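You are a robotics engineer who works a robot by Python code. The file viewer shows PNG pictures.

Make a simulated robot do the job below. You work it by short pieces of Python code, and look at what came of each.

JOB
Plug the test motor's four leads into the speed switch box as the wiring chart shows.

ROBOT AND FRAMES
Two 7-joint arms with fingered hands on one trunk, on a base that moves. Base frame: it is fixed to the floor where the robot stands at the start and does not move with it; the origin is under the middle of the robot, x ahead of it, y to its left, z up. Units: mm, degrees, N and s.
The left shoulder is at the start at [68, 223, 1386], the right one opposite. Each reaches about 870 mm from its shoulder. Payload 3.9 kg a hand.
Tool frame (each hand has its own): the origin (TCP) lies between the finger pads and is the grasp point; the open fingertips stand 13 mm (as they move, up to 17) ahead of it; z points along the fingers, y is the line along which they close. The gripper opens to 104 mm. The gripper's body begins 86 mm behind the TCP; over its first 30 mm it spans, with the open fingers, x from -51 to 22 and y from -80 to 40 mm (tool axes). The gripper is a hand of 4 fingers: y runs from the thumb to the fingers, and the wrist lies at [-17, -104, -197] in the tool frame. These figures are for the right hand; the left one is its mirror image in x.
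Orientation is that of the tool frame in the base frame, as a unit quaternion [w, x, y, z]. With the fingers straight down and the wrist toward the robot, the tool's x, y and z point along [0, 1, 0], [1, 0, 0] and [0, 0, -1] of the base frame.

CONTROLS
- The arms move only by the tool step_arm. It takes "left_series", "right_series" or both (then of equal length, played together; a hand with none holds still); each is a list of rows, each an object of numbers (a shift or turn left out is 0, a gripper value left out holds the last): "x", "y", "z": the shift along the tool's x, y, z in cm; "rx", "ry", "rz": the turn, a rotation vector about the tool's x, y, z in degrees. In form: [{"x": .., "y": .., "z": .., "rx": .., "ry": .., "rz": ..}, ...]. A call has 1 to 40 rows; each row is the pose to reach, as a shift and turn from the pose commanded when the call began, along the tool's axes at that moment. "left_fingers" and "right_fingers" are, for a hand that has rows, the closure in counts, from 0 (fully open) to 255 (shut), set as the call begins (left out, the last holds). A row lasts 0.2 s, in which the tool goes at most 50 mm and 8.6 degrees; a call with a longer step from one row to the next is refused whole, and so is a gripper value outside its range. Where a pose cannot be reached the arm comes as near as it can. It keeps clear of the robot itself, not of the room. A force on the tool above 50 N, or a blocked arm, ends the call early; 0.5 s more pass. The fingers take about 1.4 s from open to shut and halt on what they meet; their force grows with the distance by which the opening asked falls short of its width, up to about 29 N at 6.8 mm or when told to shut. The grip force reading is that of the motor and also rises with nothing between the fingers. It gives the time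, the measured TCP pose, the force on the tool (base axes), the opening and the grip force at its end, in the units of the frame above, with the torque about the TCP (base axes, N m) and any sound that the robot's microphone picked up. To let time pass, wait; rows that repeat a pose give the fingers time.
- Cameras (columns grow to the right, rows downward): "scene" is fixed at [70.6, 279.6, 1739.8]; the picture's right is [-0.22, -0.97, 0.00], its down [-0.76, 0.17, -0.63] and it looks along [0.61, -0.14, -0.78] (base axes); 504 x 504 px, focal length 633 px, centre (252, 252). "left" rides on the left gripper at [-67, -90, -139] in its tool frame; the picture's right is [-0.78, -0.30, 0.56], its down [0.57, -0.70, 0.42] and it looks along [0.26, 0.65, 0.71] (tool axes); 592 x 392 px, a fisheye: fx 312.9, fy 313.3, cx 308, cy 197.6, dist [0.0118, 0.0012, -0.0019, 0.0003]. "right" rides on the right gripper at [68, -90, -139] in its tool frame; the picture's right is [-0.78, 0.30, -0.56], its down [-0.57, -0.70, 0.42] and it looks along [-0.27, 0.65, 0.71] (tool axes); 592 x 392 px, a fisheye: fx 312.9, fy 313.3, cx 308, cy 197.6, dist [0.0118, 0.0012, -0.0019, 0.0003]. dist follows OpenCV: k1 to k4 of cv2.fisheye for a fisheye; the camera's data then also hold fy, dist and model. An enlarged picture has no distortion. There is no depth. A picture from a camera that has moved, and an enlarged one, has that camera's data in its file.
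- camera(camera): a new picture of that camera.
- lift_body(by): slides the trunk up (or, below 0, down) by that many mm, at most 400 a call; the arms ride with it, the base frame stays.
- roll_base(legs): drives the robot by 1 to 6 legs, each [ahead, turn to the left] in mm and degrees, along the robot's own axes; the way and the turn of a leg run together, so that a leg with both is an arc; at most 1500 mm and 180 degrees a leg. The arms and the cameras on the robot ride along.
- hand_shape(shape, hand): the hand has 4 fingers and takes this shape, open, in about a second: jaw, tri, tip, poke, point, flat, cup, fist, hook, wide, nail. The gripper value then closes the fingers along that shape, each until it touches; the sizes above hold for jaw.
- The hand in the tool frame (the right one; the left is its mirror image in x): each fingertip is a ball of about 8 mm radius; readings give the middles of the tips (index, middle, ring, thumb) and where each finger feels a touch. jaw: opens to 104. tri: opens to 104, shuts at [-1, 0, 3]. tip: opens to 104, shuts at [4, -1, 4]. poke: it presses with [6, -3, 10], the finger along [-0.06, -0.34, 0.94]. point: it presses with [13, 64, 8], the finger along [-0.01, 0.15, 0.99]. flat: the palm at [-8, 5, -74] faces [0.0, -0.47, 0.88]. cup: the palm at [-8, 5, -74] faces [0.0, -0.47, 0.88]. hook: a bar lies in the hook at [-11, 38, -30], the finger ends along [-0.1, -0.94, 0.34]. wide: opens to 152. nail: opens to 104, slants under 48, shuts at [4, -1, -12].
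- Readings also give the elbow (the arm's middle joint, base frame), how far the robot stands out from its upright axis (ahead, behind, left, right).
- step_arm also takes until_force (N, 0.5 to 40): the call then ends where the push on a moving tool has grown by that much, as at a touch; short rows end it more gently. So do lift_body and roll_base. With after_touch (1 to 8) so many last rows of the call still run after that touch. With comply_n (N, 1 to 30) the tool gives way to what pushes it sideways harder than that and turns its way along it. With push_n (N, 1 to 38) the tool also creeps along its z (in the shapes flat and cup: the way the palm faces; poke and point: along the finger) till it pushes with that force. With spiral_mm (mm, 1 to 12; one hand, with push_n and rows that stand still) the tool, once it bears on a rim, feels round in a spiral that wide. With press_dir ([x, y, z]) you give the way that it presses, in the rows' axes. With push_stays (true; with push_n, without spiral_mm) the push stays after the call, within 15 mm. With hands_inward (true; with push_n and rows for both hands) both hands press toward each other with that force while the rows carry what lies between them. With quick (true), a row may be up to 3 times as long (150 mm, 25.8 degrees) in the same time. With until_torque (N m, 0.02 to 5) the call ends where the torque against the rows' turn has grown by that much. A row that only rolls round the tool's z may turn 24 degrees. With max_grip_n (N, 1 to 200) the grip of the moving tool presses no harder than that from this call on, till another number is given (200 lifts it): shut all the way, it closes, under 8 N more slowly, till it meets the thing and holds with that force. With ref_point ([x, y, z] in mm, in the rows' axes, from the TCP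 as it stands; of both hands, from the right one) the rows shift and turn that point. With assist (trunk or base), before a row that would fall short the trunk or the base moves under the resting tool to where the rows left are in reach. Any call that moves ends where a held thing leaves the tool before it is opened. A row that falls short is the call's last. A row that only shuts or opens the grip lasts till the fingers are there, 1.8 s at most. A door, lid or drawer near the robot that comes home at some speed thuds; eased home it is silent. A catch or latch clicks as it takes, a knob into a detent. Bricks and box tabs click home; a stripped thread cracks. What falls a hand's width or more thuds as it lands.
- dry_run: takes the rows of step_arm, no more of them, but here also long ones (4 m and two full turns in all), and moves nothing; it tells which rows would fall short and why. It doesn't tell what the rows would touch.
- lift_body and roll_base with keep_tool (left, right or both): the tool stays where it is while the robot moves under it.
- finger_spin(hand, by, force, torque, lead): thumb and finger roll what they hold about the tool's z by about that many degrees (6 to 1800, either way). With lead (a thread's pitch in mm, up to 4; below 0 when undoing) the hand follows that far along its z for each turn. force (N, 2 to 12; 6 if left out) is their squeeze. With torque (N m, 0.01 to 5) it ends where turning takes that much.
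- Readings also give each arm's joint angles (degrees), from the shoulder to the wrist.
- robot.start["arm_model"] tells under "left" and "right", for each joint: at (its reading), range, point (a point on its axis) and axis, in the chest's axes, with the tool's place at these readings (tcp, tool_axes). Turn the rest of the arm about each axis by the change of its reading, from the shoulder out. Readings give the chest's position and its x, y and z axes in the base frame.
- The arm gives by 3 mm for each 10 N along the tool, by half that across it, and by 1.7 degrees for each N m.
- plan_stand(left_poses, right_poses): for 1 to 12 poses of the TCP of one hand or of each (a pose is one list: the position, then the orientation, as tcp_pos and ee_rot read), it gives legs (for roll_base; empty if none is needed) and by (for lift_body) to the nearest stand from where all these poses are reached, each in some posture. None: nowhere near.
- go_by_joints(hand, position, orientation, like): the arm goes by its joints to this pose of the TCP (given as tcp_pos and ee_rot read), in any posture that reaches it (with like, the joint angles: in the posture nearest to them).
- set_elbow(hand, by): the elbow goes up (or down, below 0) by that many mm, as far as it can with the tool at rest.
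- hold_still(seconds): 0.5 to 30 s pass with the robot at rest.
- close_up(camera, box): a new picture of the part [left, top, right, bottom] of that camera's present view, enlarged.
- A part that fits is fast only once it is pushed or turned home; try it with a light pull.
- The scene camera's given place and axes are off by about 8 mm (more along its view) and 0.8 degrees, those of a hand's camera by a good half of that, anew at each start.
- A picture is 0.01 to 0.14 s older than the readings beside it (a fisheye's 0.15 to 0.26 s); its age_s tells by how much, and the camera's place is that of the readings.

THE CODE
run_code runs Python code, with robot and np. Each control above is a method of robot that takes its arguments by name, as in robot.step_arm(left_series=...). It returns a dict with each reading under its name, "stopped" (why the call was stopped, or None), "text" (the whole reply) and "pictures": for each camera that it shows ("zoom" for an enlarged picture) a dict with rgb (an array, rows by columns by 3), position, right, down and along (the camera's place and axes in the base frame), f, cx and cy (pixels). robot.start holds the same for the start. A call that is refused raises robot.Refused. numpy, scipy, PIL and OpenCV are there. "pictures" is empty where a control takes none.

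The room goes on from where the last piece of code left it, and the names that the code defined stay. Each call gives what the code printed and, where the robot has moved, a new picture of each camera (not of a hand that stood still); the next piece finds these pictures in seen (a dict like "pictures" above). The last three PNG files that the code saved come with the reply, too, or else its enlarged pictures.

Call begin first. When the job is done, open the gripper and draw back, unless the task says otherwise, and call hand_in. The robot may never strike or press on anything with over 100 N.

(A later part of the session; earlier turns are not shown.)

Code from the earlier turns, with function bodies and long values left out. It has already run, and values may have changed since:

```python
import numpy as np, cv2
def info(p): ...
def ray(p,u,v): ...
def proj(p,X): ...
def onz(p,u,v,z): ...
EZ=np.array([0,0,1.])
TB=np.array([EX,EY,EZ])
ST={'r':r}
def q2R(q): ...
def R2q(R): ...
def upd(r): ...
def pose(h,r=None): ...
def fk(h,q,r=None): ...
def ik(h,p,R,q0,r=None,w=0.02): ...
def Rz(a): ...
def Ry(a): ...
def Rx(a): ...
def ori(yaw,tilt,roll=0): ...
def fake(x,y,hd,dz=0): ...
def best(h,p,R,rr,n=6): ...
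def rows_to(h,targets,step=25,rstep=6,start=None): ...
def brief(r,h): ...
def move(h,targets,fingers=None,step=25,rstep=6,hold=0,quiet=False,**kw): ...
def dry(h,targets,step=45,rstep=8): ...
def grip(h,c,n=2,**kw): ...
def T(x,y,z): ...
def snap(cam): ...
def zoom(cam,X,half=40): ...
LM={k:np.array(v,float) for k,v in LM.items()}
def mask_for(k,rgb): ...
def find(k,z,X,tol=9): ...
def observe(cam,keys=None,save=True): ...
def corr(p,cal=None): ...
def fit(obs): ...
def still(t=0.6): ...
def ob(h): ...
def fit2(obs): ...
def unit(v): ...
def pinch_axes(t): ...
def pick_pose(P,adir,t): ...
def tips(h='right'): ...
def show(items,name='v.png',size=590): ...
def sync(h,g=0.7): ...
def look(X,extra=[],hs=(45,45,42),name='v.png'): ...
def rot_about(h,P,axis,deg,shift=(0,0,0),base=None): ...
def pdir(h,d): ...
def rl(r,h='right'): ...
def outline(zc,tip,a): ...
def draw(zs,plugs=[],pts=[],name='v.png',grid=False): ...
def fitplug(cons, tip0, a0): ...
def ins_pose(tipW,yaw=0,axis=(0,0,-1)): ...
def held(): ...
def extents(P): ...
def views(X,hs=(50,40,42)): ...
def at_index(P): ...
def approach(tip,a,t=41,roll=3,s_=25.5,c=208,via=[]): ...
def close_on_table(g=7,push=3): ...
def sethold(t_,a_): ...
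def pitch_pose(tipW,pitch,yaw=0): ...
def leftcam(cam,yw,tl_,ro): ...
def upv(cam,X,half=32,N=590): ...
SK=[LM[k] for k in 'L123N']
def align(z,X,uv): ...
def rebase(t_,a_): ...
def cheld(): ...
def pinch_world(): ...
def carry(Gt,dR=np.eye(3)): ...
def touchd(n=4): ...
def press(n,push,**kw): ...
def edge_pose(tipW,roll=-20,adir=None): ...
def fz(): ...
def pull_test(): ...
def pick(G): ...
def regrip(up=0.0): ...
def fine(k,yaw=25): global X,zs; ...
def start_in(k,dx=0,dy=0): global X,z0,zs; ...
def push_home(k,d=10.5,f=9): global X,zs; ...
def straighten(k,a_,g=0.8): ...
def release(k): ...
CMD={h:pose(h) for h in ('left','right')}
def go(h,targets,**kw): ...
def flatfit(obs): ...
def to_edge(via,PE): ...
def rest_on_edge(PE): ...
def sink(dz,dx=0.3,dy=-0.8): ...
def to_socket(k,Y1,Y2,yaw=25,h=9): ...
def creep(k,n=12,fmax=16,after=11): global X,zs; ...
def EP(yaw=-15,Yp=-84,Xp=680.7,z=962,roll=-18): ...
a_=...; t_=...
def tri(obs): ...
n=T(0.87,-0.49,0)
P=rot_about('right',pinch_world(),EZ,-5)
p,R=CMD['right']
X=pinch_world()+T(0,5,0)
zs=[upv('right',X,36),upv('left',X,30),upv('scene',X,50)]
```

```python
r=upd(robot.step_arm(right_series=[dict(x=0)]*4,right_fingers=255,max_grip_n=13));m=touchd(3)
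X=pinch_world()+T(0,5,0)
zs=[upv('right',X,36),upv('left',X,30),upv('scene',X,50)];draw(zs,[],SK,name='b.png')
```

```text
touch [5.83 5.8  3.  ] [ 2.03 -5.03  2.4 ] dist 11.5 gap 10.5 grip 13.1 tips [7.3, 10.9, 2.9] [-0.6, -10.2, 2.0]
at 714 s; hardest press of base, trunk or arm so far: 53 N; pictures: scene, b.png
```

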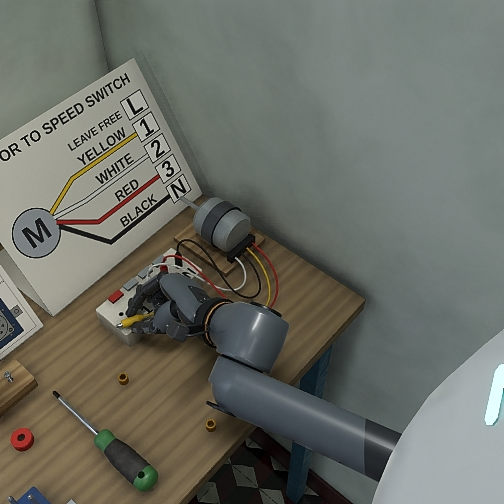

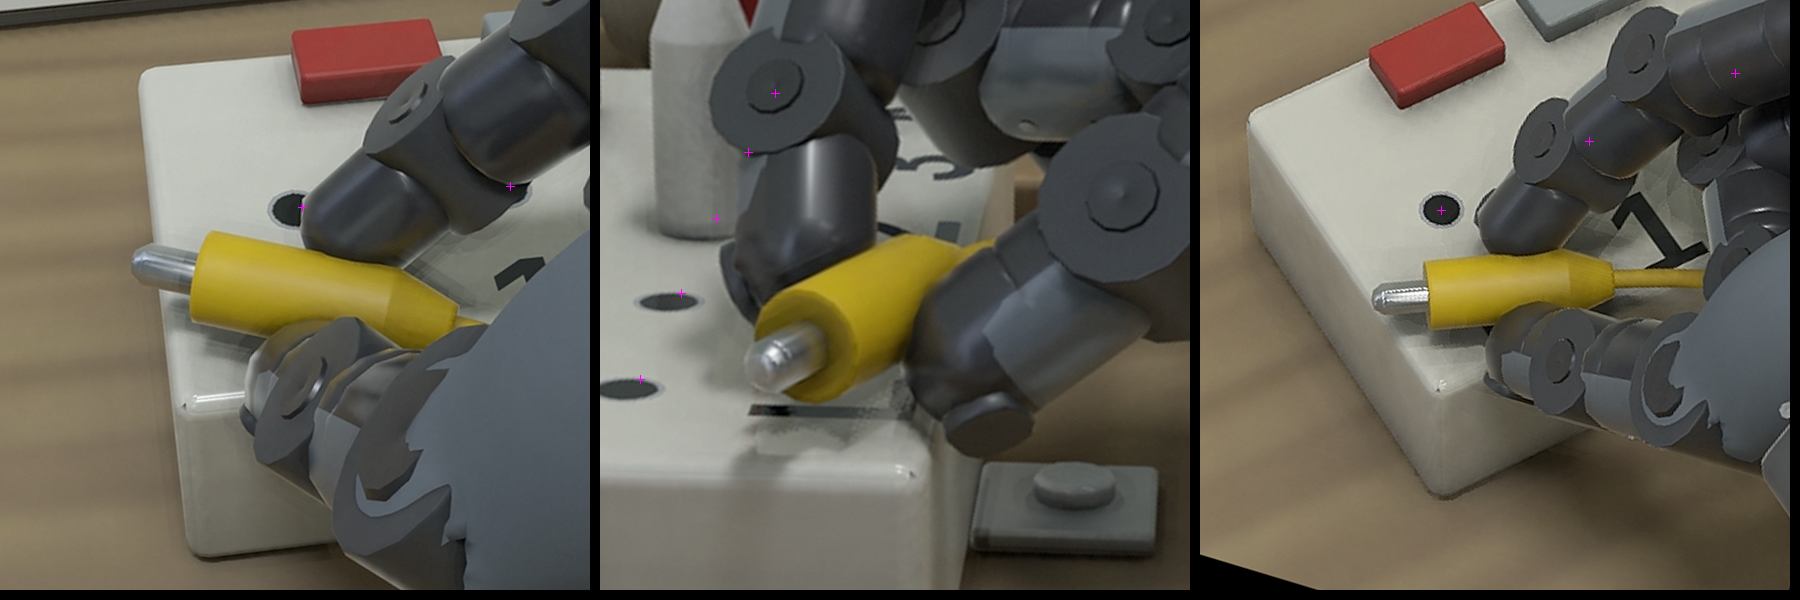

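```python
align(zs[1],LM['1'],(69,302));align(zs[0],LM['L'],(295,209))
t_,a_=fitplug([(zs[0],'pt',145,263,1.8),(zs[0],'pt',202,276,9.5),(zs[0],'pt',455,322,41.3),(zs[1],'pt',168,366,1.8),(zs[1],'pt',205,346,9.5),(zs[2],'pt',182,299,1.8),(zs[2],'pt',228,295,9.5),(zs[2],'pt',414,275,41.3)],t_,a_)
print(TB@t_,TB@a_,'pinch pt',TB@(t_-a_*26.5),TB@pinch_world());draw(zs,[(t_,a_)],SK);rebase(t_,a_)
for nm,P in [('p45',pitch_pose(T(668,-66,974),45,2)),('up',ins_pose(T(678,-95,970),20)),('in',ins_pose(LM['1']+[0,0,9],25)),('home',ins_pose(LM['1']-[0,0,9.5],25)),('home20',ins_pose(LM['1']-[0,0,9.5],20))]:
    print(nm,(TB@P[0]).round());extents(P)
```

```text
fit res [ 0.1 -0.2 -0.   0.3 -0.2  0.2  0.  -0.   0.  -0.1 -0.  -0.2 -0.2 -0.2  0.1 -0.1  0.1 -0.   0.   0.3  0.  -0.1  0.3 -0.1]
[693.   -61.05 965.87] [ 0.39  0.92 -0.01] pinch pt [682.72 -85.48 966.06] [682.64 -84.41 967.37]
tool {'tip': array([20.63, -6.98, 21.31]), 'a': array([ 0.7 , -0.29,  0.66])}
p45 [667. -86. 997.]
   cam [ 595.   19. 1125.]   wrist [ 551.  -59. 1186.]   mcp [ 712.  -70. 1084.]   ringkn [ 679. -129. 1028.]   palm [ 647. -130. 1079.]   thumbbase [ 614.  -41. 1051.]   idxPIP [ 709.  -85. 1034.]   ringMCP [ 692. -137. 1087.]   ringprox [ 687. -135. 1056.]
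up [ 676.  -94. 1000.]
   cam [ 554.   39. 1015.]   wrist [ 515.   13. 1112.]   mcp [ 694.  -11. 1051.]   ringkn [ 688.  -98. 1053.]   palm [ 646.  -75. 1088.]   thumbbase [ 603.  -44. 1005.]   idxPIP [ 706.  -55. 1027.]   ringMCP [ 688.  -60. 1100.]   ringprox [ 691.  -81. 1077.]
in [ 708. -113.  995.]
   cam [ 575.    9. 1010.]   wrist [ 538.  -20. 1107.]   mcp [ 719.  -29. 1046.]   ringkn [ 720. -116. 1048.]   palm [ 677.  -97. 1083.]   thumbbase [ 631.  -70. 1000.]   idxPIP [ 734.  -71. 1022.]   ringMCP [ 717.  -79. 1095.]   ringprox [ 721.  -98. 1072.]
home [ 708. -113.  977.]
   cam [575.   9. 991.]   wrist [ 538.  -20. 1088.]   mcp [ 719.  -29. 1028.]   ringkn [ 720. -116. 1030.]   palm [ 677.  -97. 1065.]   thumbbase [631. -70. 981.]   idxPIP [ 734.  -71. 1003.]   ringMCP [ 717.  -79. 1077.]   ringprox [ 721.  -98. 1054.]
home20 [ 708. -113.  977.]
   cam [586.  20. 991.]   wrist [ 547.   -6. 1088.]   mcp [ 726.  -30. 1028.]   ringkn [ 720. -117. 1030.]   palm [ 678.  -94. 1065.]   thumbbase [635. -63. 981.]   idxPIP [ 738.  -74. 1003.]   ringMCP [ 720.  -79. 1077.]   ringprox [ 723. -100. 1054.]
at 714 s; hardest press of base, trunk or arm so far: 53 N; pictures: v.png
```

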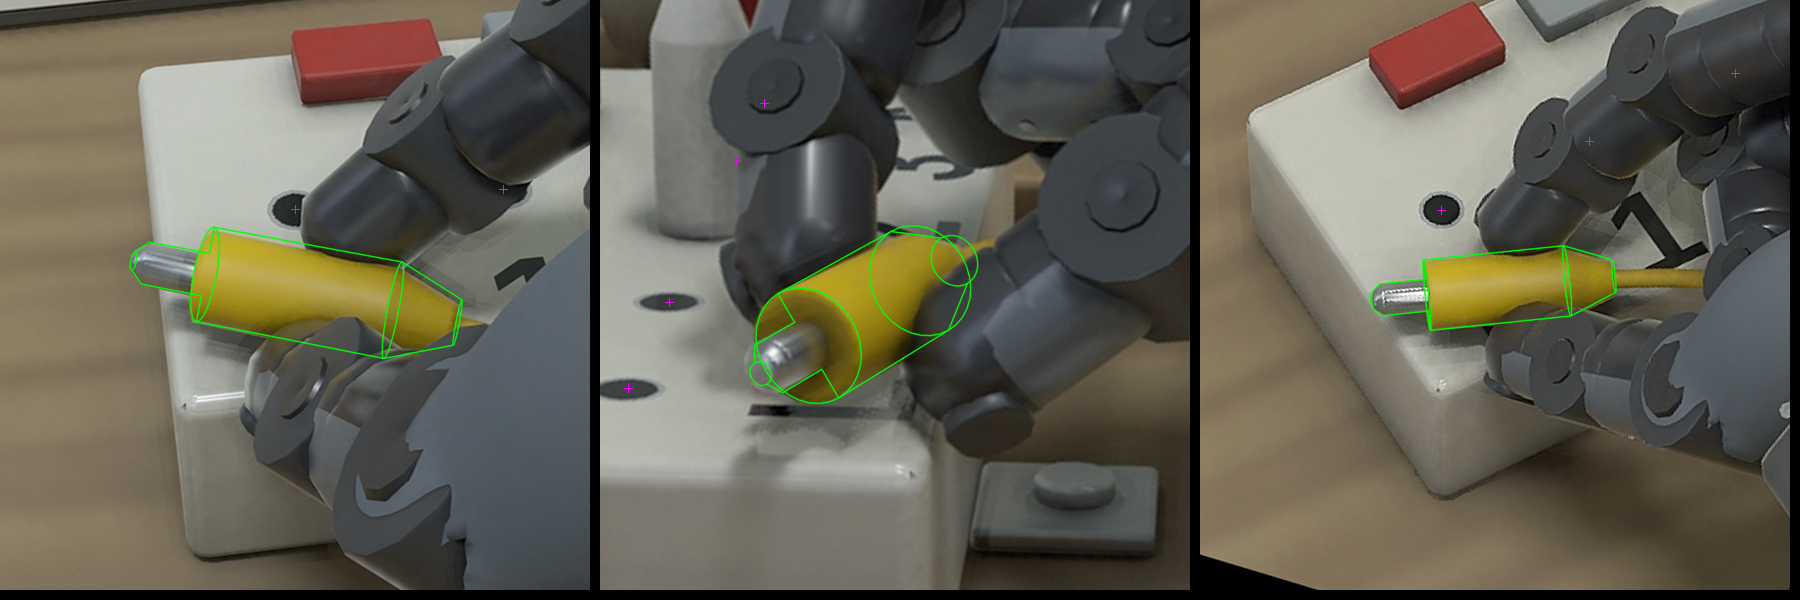

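```python
lt=(TB@tips('left').T).T;print(lt.round())
assert lt[:,1].min()>50
r=to_socket('1',-64,-95)
X=LM['1']+[0,0,20]
zs=[upv('right',X,36),upv('left',X,36)];t_,a_=cheld();draw(zs,[(t_,a_)],SK)
```

```text
[[ 711.  105. 1101.]
 [ 724.  144. 1119.]
 [ 738.  152. 1131.]
 [ 731.  132. 1082.]]
right stop: None | T [675.34 -88.   981.3 ] err [-0.06  0.29 -1.93] [ 0.32  0.51 -0.04] F [-0.31  0.14 -0.18] gap 10.5 grip 12.7 elbowT [ 138. -153. 1104.]
right stop: None | T [665.9  -85.12 995.9 ] err [-1.33 -0.82 -0.81] [ 0.15  0.44 -0.41] F [ 0.09  0.29 -0.04] gap 10.5 grip 12.5 elbowT [ 243. -208. 1136.]
right stop: None | T [675.88 -94.   998.2 ] err [-0.14 -0.12 -2.19] [ 0.1   0.44 -0.14] F [ 0.07 -0.13 -0.37] gap 10.5 grip 12.9 elbowT [ 267. -225. 1153.]
right stop: None | T [ 707.34 -113.18  993.7 ] err [-0.58 -0.14 -1.56] [ 0.39  0.35 -0.13] F [-0.22 -0.05 -0.13] gap 10.5 grip 13.0 elbowT [ 276. -240. 1164.]
touch [5.5 5.9 3.5] [ 1.95 -5.25  2.  ] dist 11.8 gap 10.5 grip 12.8 tips [7.3, 10.9, 2.9] [-0.6, -10.2, 2.0]
at 729 s; hardest press of base, trunk or arm so far: 53 N; pictures: scene, right, v.png
```

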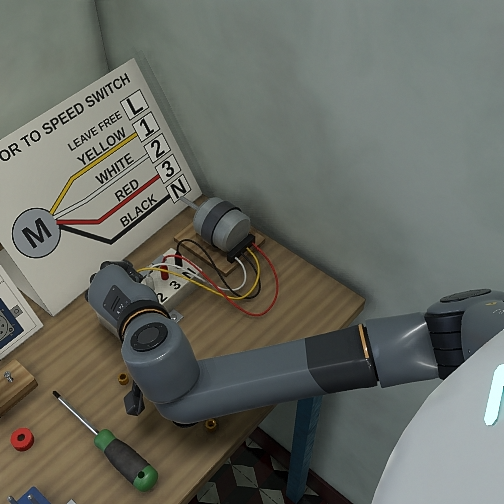

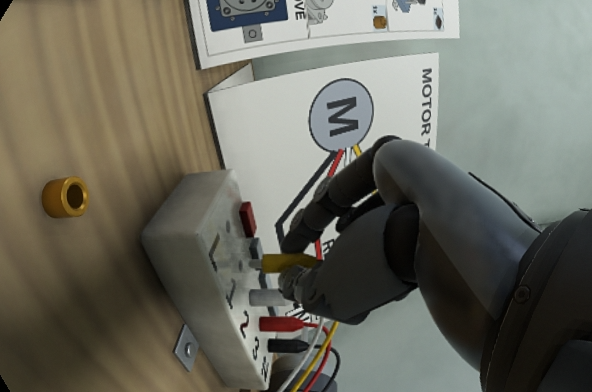

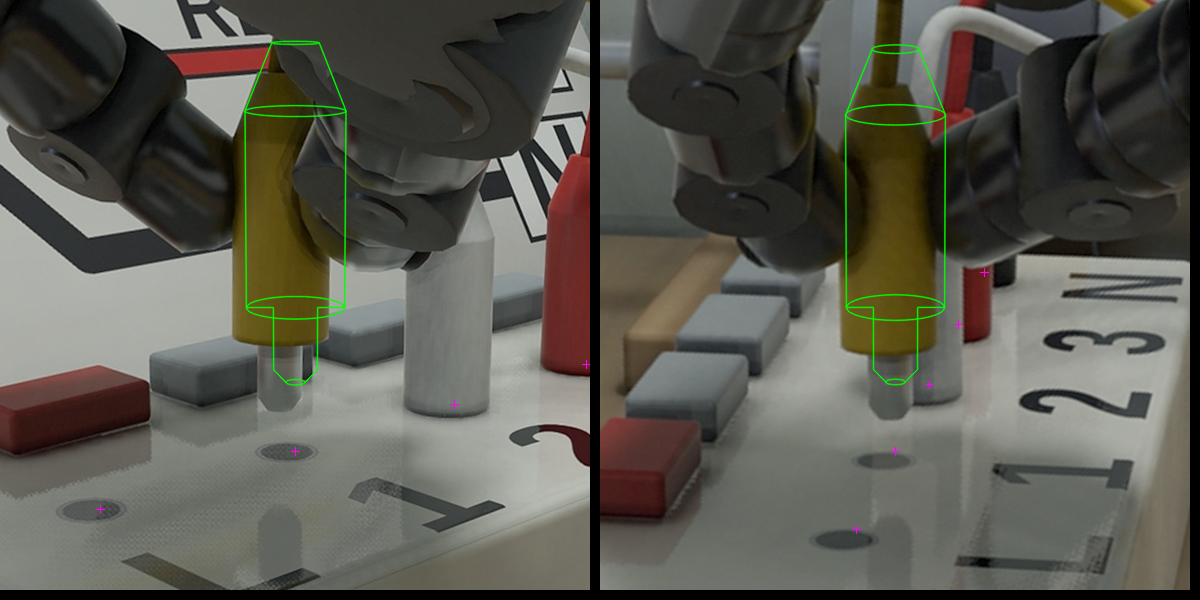

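```python
align(zs[0],LM['1'],(287,452));align(zs[1],LM['1'],(284,461))
t_,a_=fitplug([(zs[0],'pt',280,397,1.8),(zs[0],'pt',280.5,335,9.5),(zs[0],'ln',232.5,320,6),(zs[0],'ln',328.5,320,6),(zs[0],'ln',233,150,6),(zs[1],'pt',290.5,404,1.8),(zs[1],'pt',288,343,9.5),(zs[1],'pt',285,88,41.3)],t_,a_)
fine('1')
```

```text
fit res [ 0.  -0.   0.  -0.  -0.  -0.  -0.1 -0.2 -0.1  0.1  0.1 -0.1 -0.1 -0.  -0.1  0.  -0.   0.3]
tip - socket [-1.02  2.1   6.04] axis [-0.02  0.03 -1.  ]
tool {'tip': array([24.17, -8.27, 21.49]), 'a': array([ 0.72, -0.29,  0.63])}
right stop: None | T [ 707.52 -112.94  990.7 ] err [-0.81  1.16 -1.02] [ 0.03  0.28 -0.39] F [-0.02 -0.13  0.02] gap 10.5 grip 13.2 elbowT [ 277. -234. 1161.]
at 731 s; hardest press of base, trunk or arm so far: 53 N; pictures: scene, right, b.png
```

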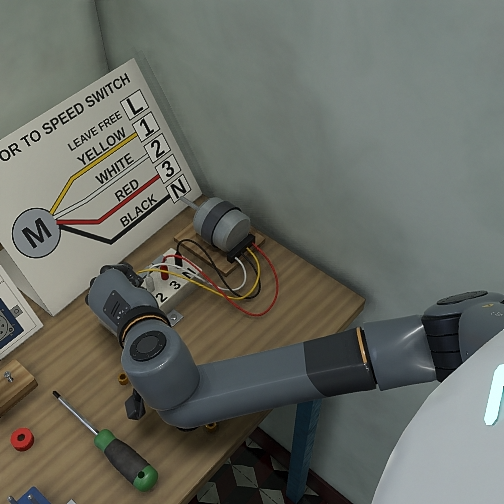

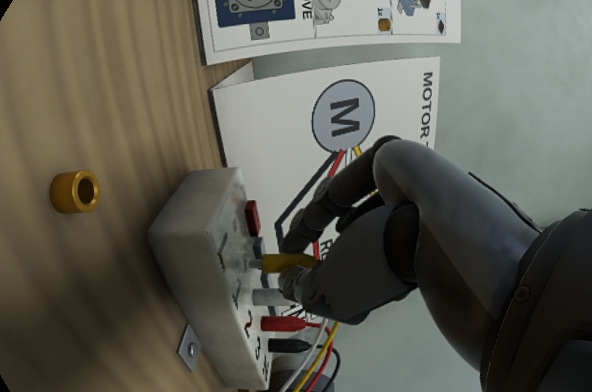

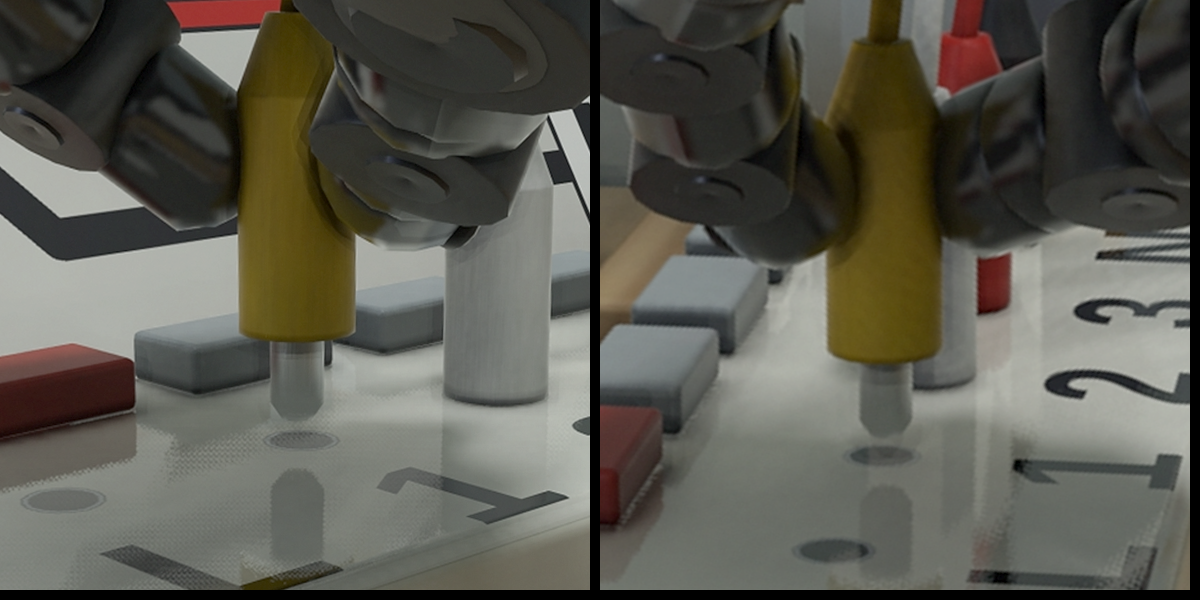

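```python
p,R=CMD['right'];go('right',[(p+T(0.7,-1.2,0),R)])
X=LM['1']+[0,0,16]
zs=[upv('right',X,30),upv('left',X,30)];draw(zs,[],[],name='b.png')
```

```text
right stop: None | T [ 708.39 -115.45  990.5 ] err [-0.63 -0.15 -1.22] [ 0.03  0.28 -0.39] F [-0.11 -0.65 -0.49] gap 10.6 grip 12.8 elbowT [ 277. -234. 1161.]
at 732 s; hardest press of base, trunk or arm so far: 53 N; pictures: scene, b.png
```

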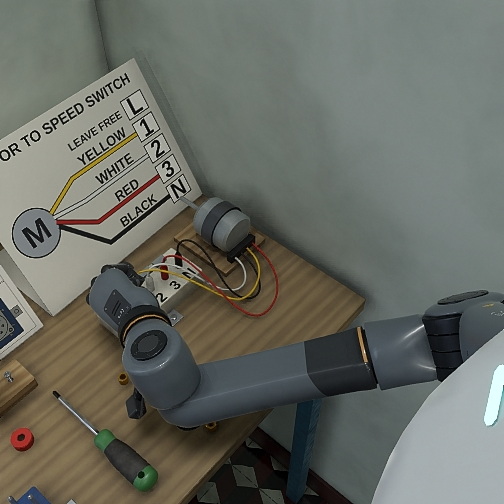

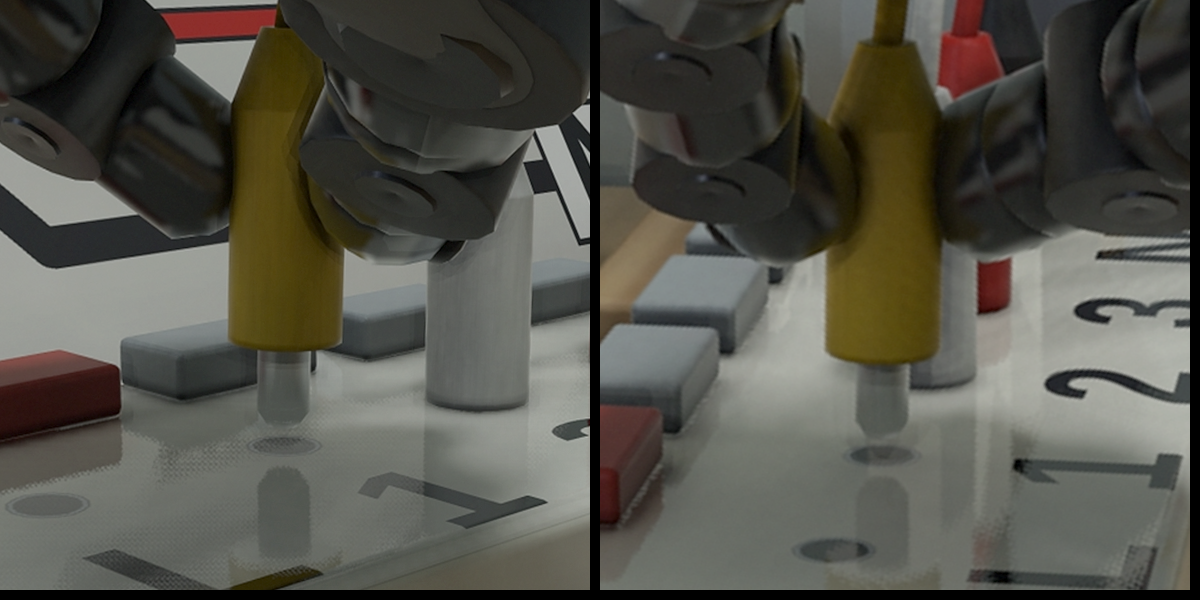

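```python
start_in('1',0,0)
```

```text
right stop: None | T [ 707.47 -114.52  985.1 ] err [-1.56  0.78 -0.12] [ 0.03  0.28 -0.39] F [-0.56 -0.03  2.88] gap 10.6 grip 12.9 elbowT [ 277. -237. 1165.]
{'ft_force': [-0.7, -0.2, 3.4], 'mean force': [-0.43, -0.36, 2.88], 'wrist_torque': [0.0, -0.01, -0.01], 'finger_gap': 10.6, 'grip_force': 12.9, 'fingertips': [[7.3, 10.9, 2.9], [-10.9, -1.7, -56.5], [-29.5, -5.2, -63.9], [-0.6, -10.2, 2.0]], 'touch': [[5.7, 5.7, 2.5], None, None, [2.6, -4.0, 2.6]]} None
[] sunk 5.399999999999977
at 736 s; hardest press of base, trunk or arm so far: 53 N; pictures: scene, right, b.png
```

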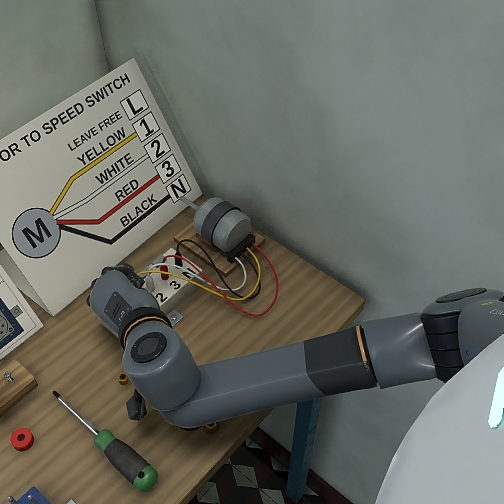

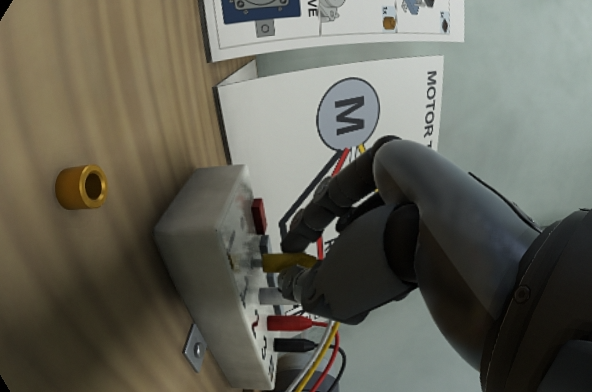

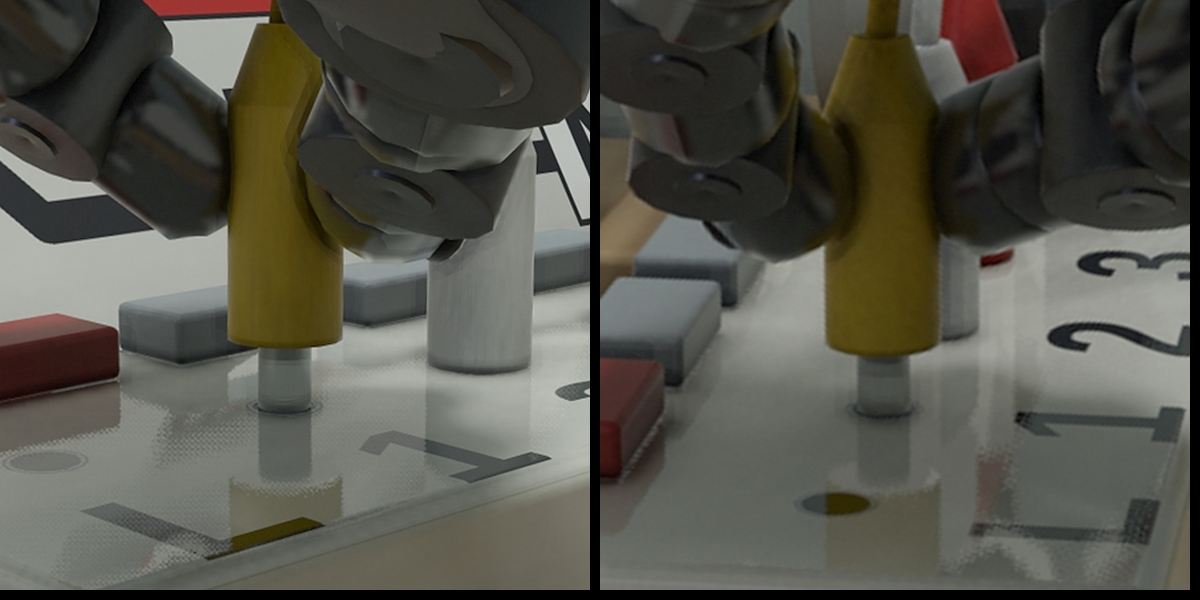

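```python
r=upd(robot.step_arm(right_series=[dict(x=0)]*3,right_fingers=255,max_grip_n=15));touchd(1)
push_home('1')
```

```text
touch [6.6 6.2 3. ] [ 0.5 -4.1  1.9] dist 12.0 gap 10.5 grip 15.2 tips [7.3, 10.9, 2.9] [-1.0, -9.7, 1.8]
right stop: None | T [ 707.73 -114.83  976.8 ] err [-1.3   0.46  2.08] [ 0.19  0.01 -0.24] F [-0.07 -0.07  7.73] gap 11.7 grip 15.1 elbowT [ 280. -231. 1163.]
{'ft_force': [0.1, -0.1, 7.5], 'mean force': [-0.01, -0.1, 7.73], 'wrist_torque': [0.05, -0.02, -0.03], 'finger_gap': 11.7, 'grip_force': 15.1, 'fingertips': [[7.3, 10.9, 2.9], [-10.9, -1.7, -56.5], [-29.5, -5.2, -63.9], [-1.0, -9.0, 1.4]], 'touch': [[5.6, 7.1, 3.3], None, None, [1.2, -3.5, 1.9]]} None
['heard: snap'] sunk 13.700000000000045
at 741 s; hardest press of base, trunk or arm so far: 53 N; pictures: scene, right, b.png
```

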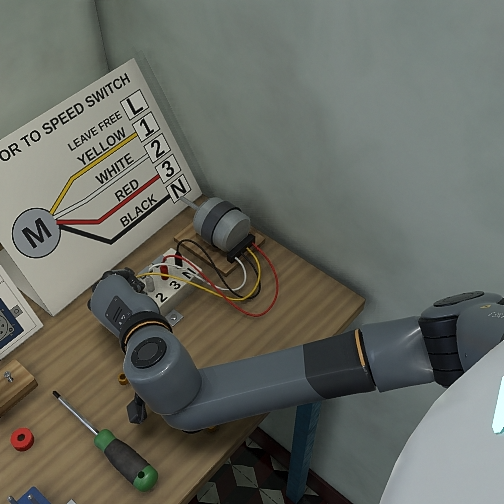

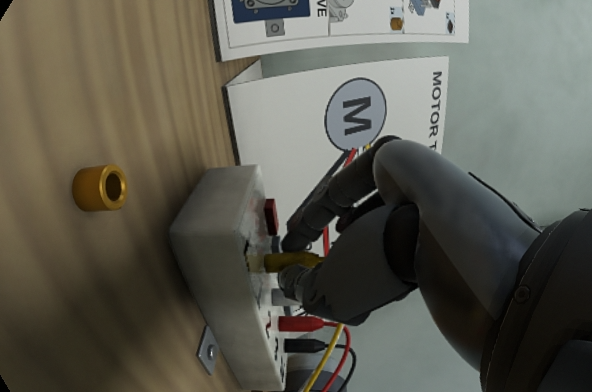

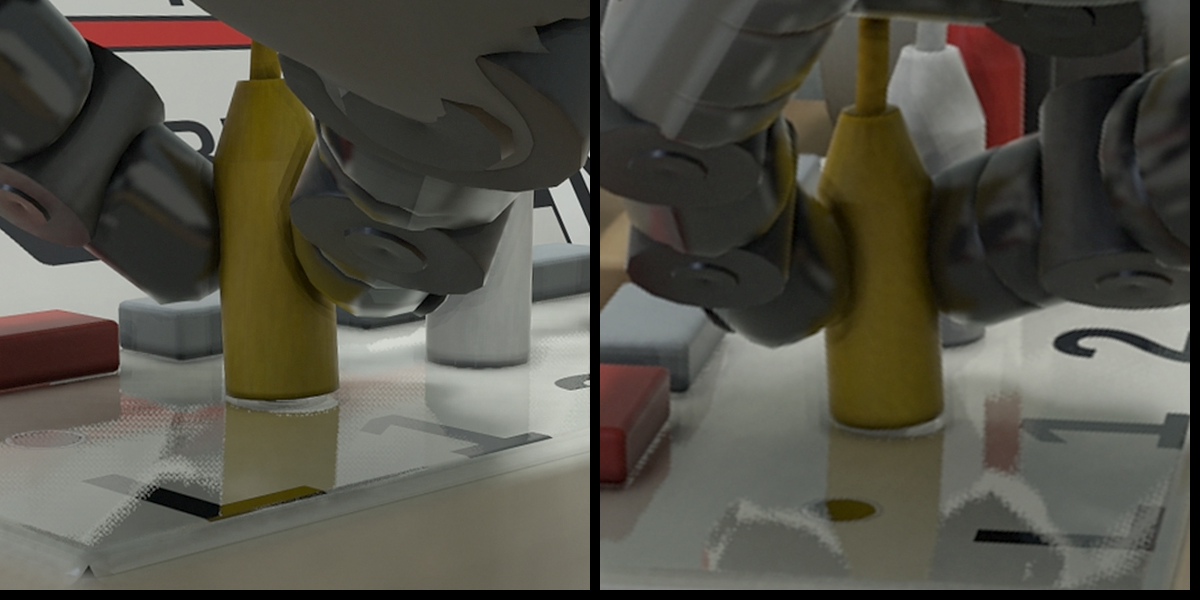

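```python
p,R=CMD['right'];go('right',[(p+T(-1.0,-0.2,0),R)],wait=0.4);CMD['right']=(p+T(-1.0,-0.2,0),R)
creep('1',4,10.5,10)
```

```text
Traceback (most recent call last):
  File "code124", line 1, in <module>
    p,R=CMD['right'];go('right',[(p+T(-1.0,-0.2,0),R)],wait=0.4);CMD['right']=(p+T(-1.0,-0.2,0),R)
                     ~~^^^^^^^^^^^^^^^^^^^^^^^^^^^^^^^^^^^^^^^^^
  File "code92", line 6, in go
    return go0(h,targets,**kw)
  File "code19", line 8, in go
    r=upd(robot.step_arm(**a,**kw)); r2=still(wait) if wait else r
                                        ~~~~~^^^^^^
  File "code16", line 3, in still
    def still(t=0.6): return upd(robot.hold_still(seconds=t))
                                 ~~~~~~~~~~~~~~~~^^^^^^^^^^^
Refused: 0.4 is not a number from 0.5 to 30
at 742 s; hardest press of base, trunk or arm so far: 53 N; pictures: scene
```

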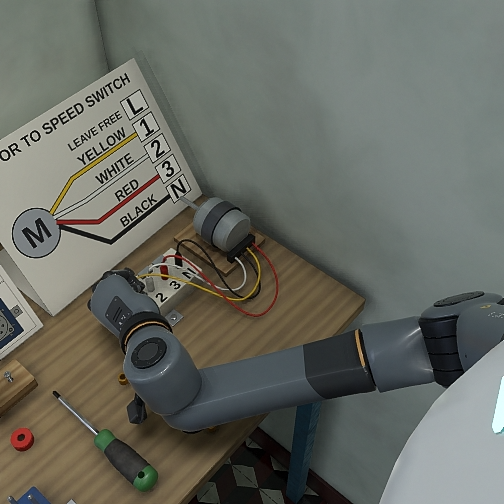

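```python
CMD['right']=(p+T(-1.0,-0.2,0),R);print(TB@pose('right')[0],TB@CMD['right'][0],fz())
creep('1',4,10.5,10)
```

```text
[ 707.91 -114.59  976.7 ] [ 708.02 -115.5   974.72] [ 0.01 -0.16  7.88]
[-0.44 -0.58  8.42] [] None 14.6 [-0.5, -9.0, 1.9] [[6.1, 6.9, 2.8], None, None, [2.1, -3.8, 1.6]]
[-0.19 -0.02  9.18] [] None 14.5 [1.6, -9.6, 1.7] [[6.3, 7.0, 3.2], None, None, [1.8, -3.2, 1.8]]
[ 1.5  -0.46 10.43] [] None 14.9 [-0.1, -8.6, 2.3] [[6.1, 6.9, 3.0], None, None, [2.4, -4.2, 1.9]]
[ 0.57 -0.01 11.39] [] None 14.8 [-0.1, -8.6, 2.3] [[6.1, 7.1, 3.6], None, None, [2.5, -4.2, 1.4]]
at 748 s; hardest press of base, trunk or arm so far: 53 N; pictures: scene, b.png
```

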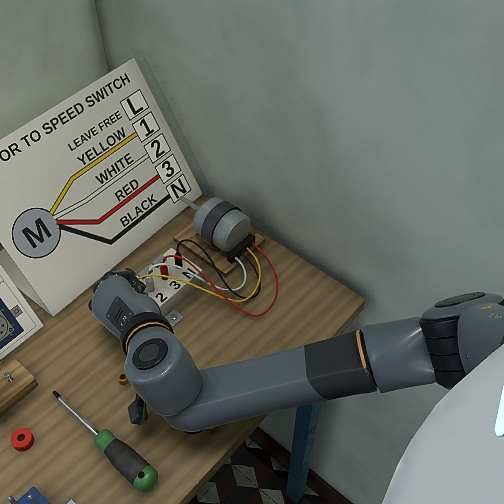

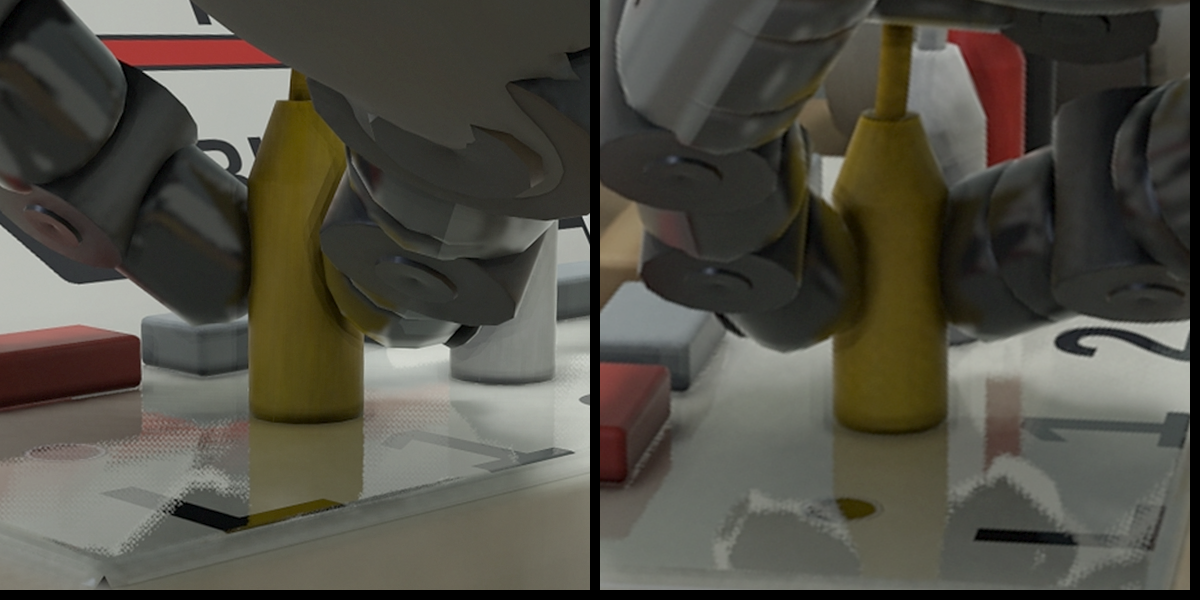

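```python
zs=pull_test();draw(zs,[],[],name='b.png')
```

```text
up 2.0 from [ 0.8  -0.08 10.98]
up 2.0 from [1.13 0.21 9.59]
up 2.0 from [1.75 0.01 6.62]
up 1.4 from [1.05 1.03 3.6 ]
up 0.9 from [1.99 1.39 1.66]
up 0.9 from [1.98 1.57 1.77]
up 0.4 from [ 1.08  0.99 -0.52]
pull [ 0.83  1.73 -2.45]
at 758 s; hardest press of base, trunk or arm so far: 53 N; pictures: scene, b.png
```

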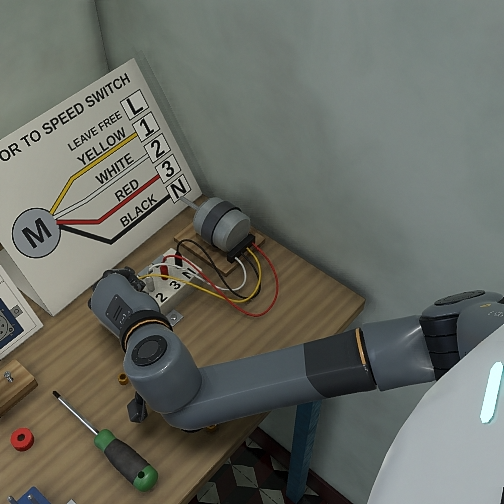

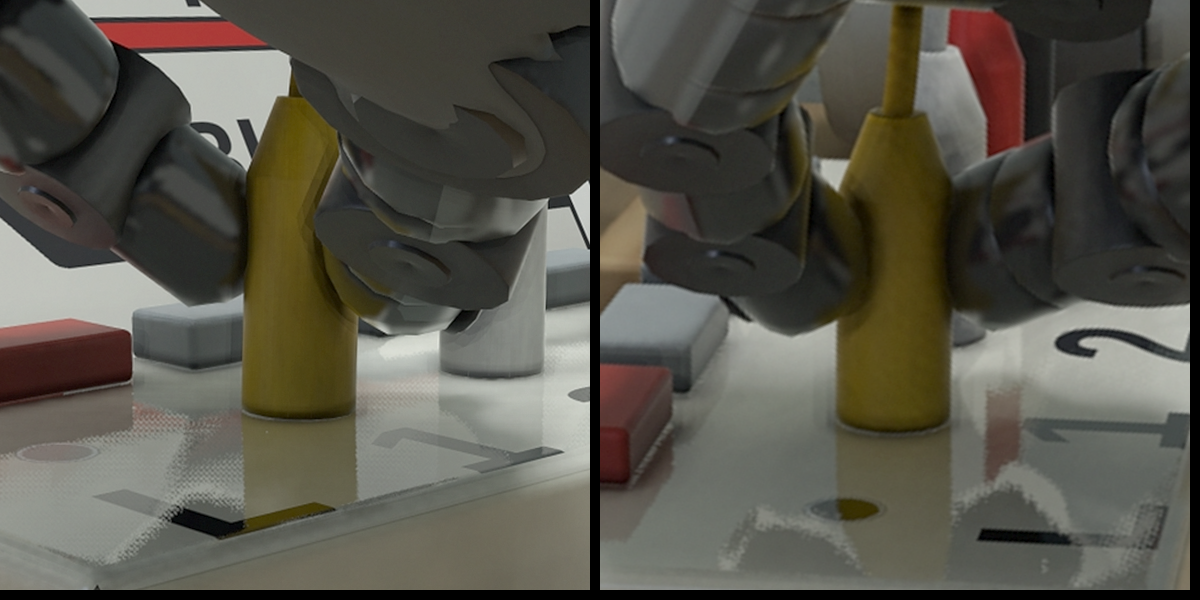

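```python
p,R=CMD['right'];go('right',[(p+T(0.4,0.4,-1.2),R)],quiet=True);print(fz())
release('1');sync('right',0.7)
X=LM['2']+[0,0,16]
zs=[upv('right',X,75),upv('left',X,50)];draw(zs,[],[],name='b.png')
```

```text
[-0.09  0.62 -0.21]
right c 221 gap 13.0 grip 0.2 tips [[7.8, 12.9, 3.4], [-10.9, -1.7, -56.5], [-29.5, -5.2, -63.9], [-0.8, -11.6, 1.6]] F [-0.3, 0.1, 1.1] None
{'ft_force': [-0.3, 0.1, 1.1], 'mean force': [-0.26, 0.54, 1.24], 'wrist_torque': [-0.05, 0.0, 0.01], 'finger_gap': 13.0, 'grip_force': 0.2, 'fingertips': [[7.8, 12.9, 3.4], [-10.9, -1.7, -56.5], [-29.5, -5.2, -63.9], [-0.8, -11.6, 1.6]], 'touch': [[6.7, 6.4, 2.6], None, None, [2.3, -4.7, 2.7]]} None
right stop: None | T [ 683.08  -72.83 1034.7 ] err [-0.77 -1.27 -1.93] [ 0.17  0.31 -0.21] F [-0.16  0.1   0.11] gap 14.3 grip 0.0 elbowT [ 281. -231. 1160.]
at 766 s; hardest press of base, trunk or arm so far: 53 N; pictures: scene, right, b.png
```

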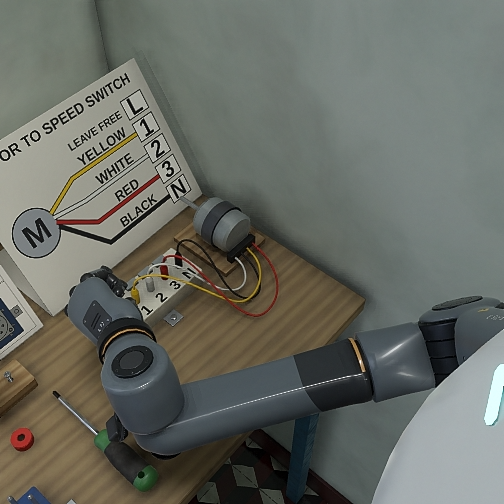

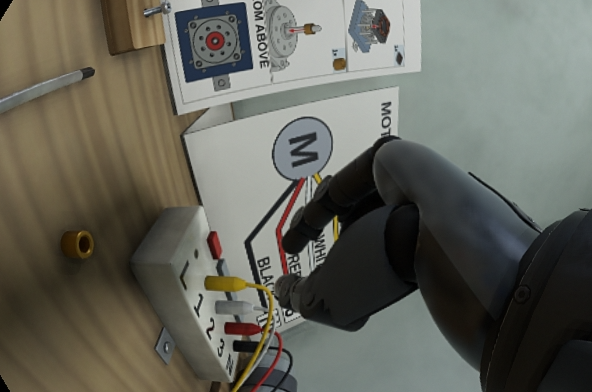

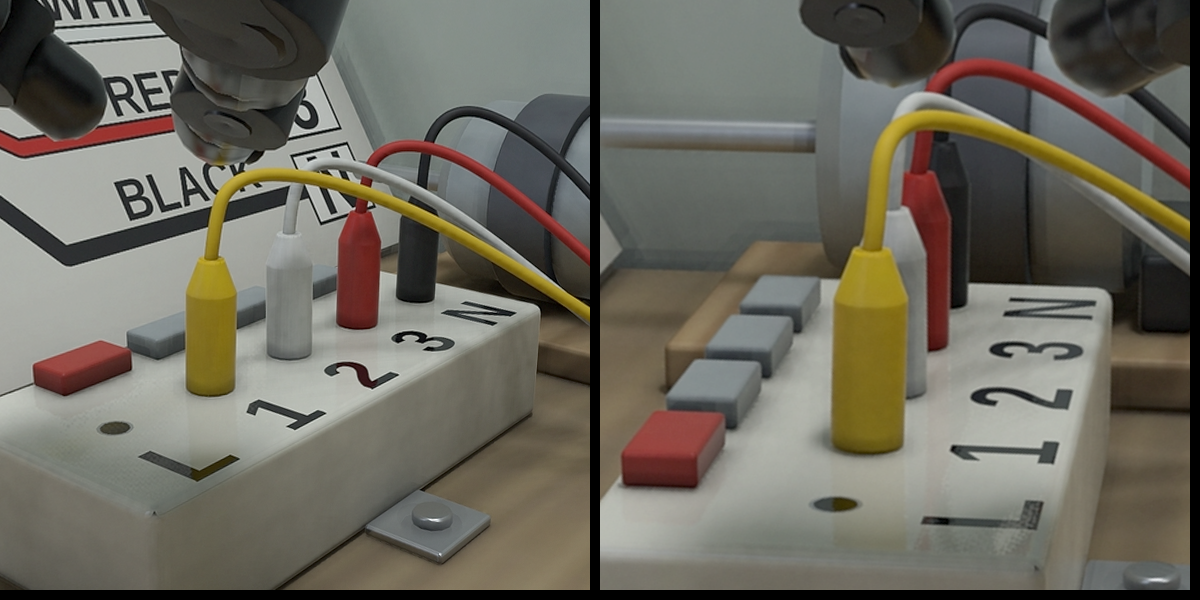

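```python
p,R=CMD['left']
r=go('left',[(p+T(-30,40,40),R),(p+T(-80,100,90),R)],step=12,until_force=6)
p,R=CMD['right']
for d in [T(-10,10,35),T(-30,30,70),T(-55,50,100)]:
    r=go('right',[(p+d,R)],step=8,until_force=6)
    if r['stopped'] or (TB@np.array(ST['r']['right_elbow']))[1]<-262: break
```

```text
left stop: None | T [ 649.51  206.92 1177.3 ] err [ 0.15 -2.11  1.08] [ 0.18  0.12 -0.23] F [0.41 0.15 0.25] gap 22.2 grip 0.1 elbowT [ 294.  468. 1149.]
right stop: None | T [ 674.89  -62.04 1070.9 ] err [1.58 0.41 0.62] [ 0.05  0.09 -0.06] F [ 0.07 -0.07 -0.33] gap 14.3 grip 0.0 elbowT [ 279. -226. 1156.]
right stop: None | T [ 654.53  -42.49 1105.7 ] err [ 1.22 -0.04  0.42] [ 0.05  0.09 -0.06] F [-0.41  0.    0.13] gap 14.3 grip 0.0 elbowT [ 282. -223. 1159.]
right stop: None | T [ 628.69  -20.76 1135.6 ] err [0.38 1.69 0.32] [ 0.05  0.09 -0.06] F [0.11 0.29 0.13] gap 14.3 grip 0.1 elbowT [ 286. -212. 1152.]
at 781 s; hardest press of base, trunk or arm so far: 53 N; pictures: scene, right, left
```

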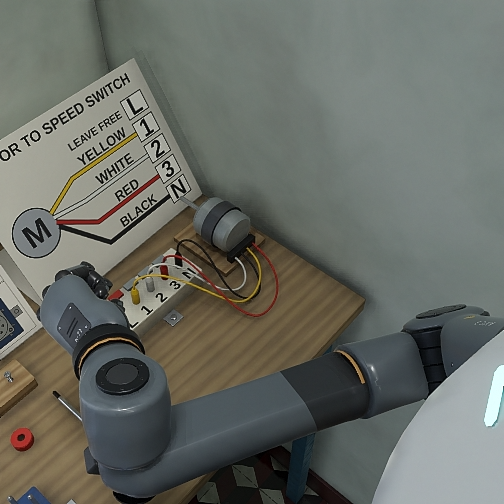

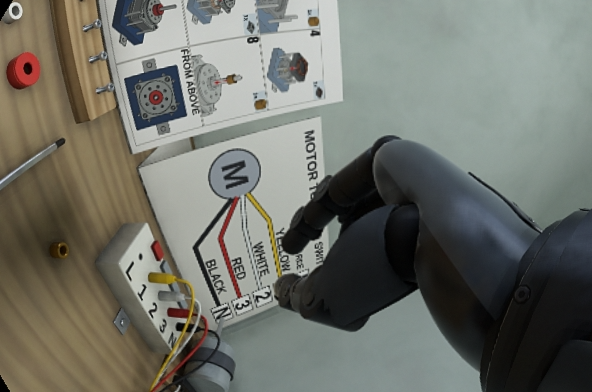

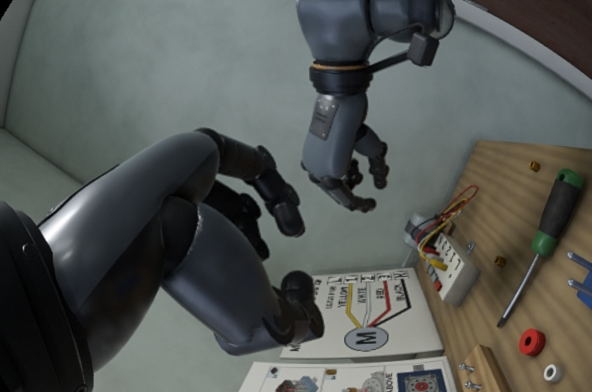

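```python
r=upd(robot.step_arm(left_series=[dict(x=0)]*8,right_series=[dict(x=0)]*8,left_fingers=0,right_fingers=0))
r=still(4);print(r['left_finger_gap'],r['right_finger_gap'],[l for l in r['text'].split('\n') if 'heard' in l])
X=LM['2']+[0,0,16]
zs=[upv('right',X,85),upv('scene',X+T(20,-20,20),190),upv('left',X,85)];draw(zs,[],[],name='b.png')
```

```text
99.4 96.9 []
at 792 s; hardest press of base, trunk or arm so far: 53 N; pictures: scene, right, left, b.png
```

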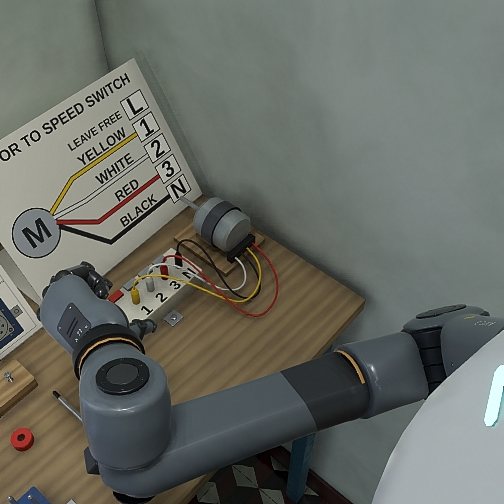

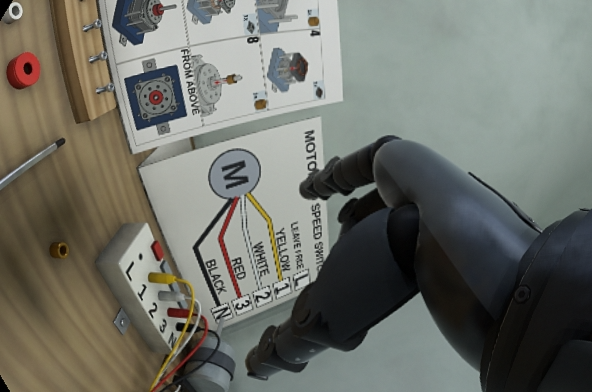

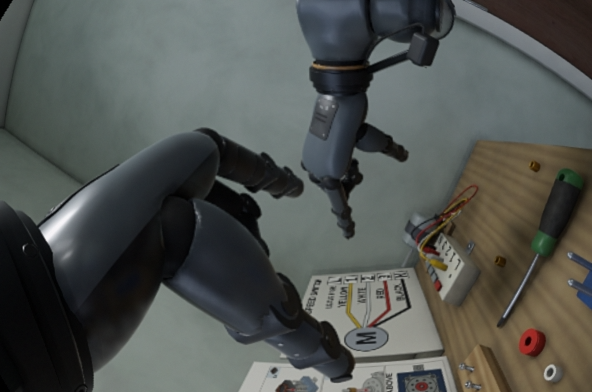

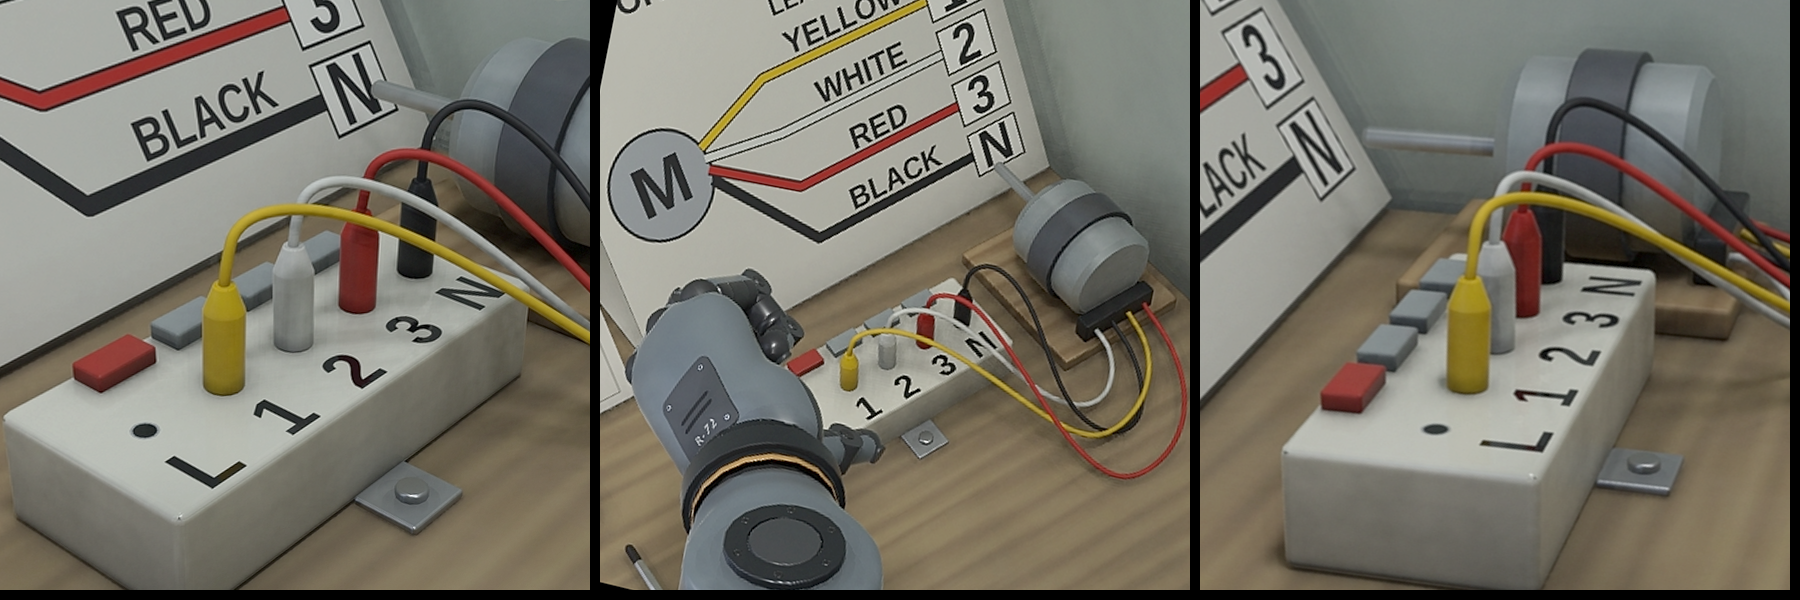

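Request:
hand_in()

```text
Handed in.
```

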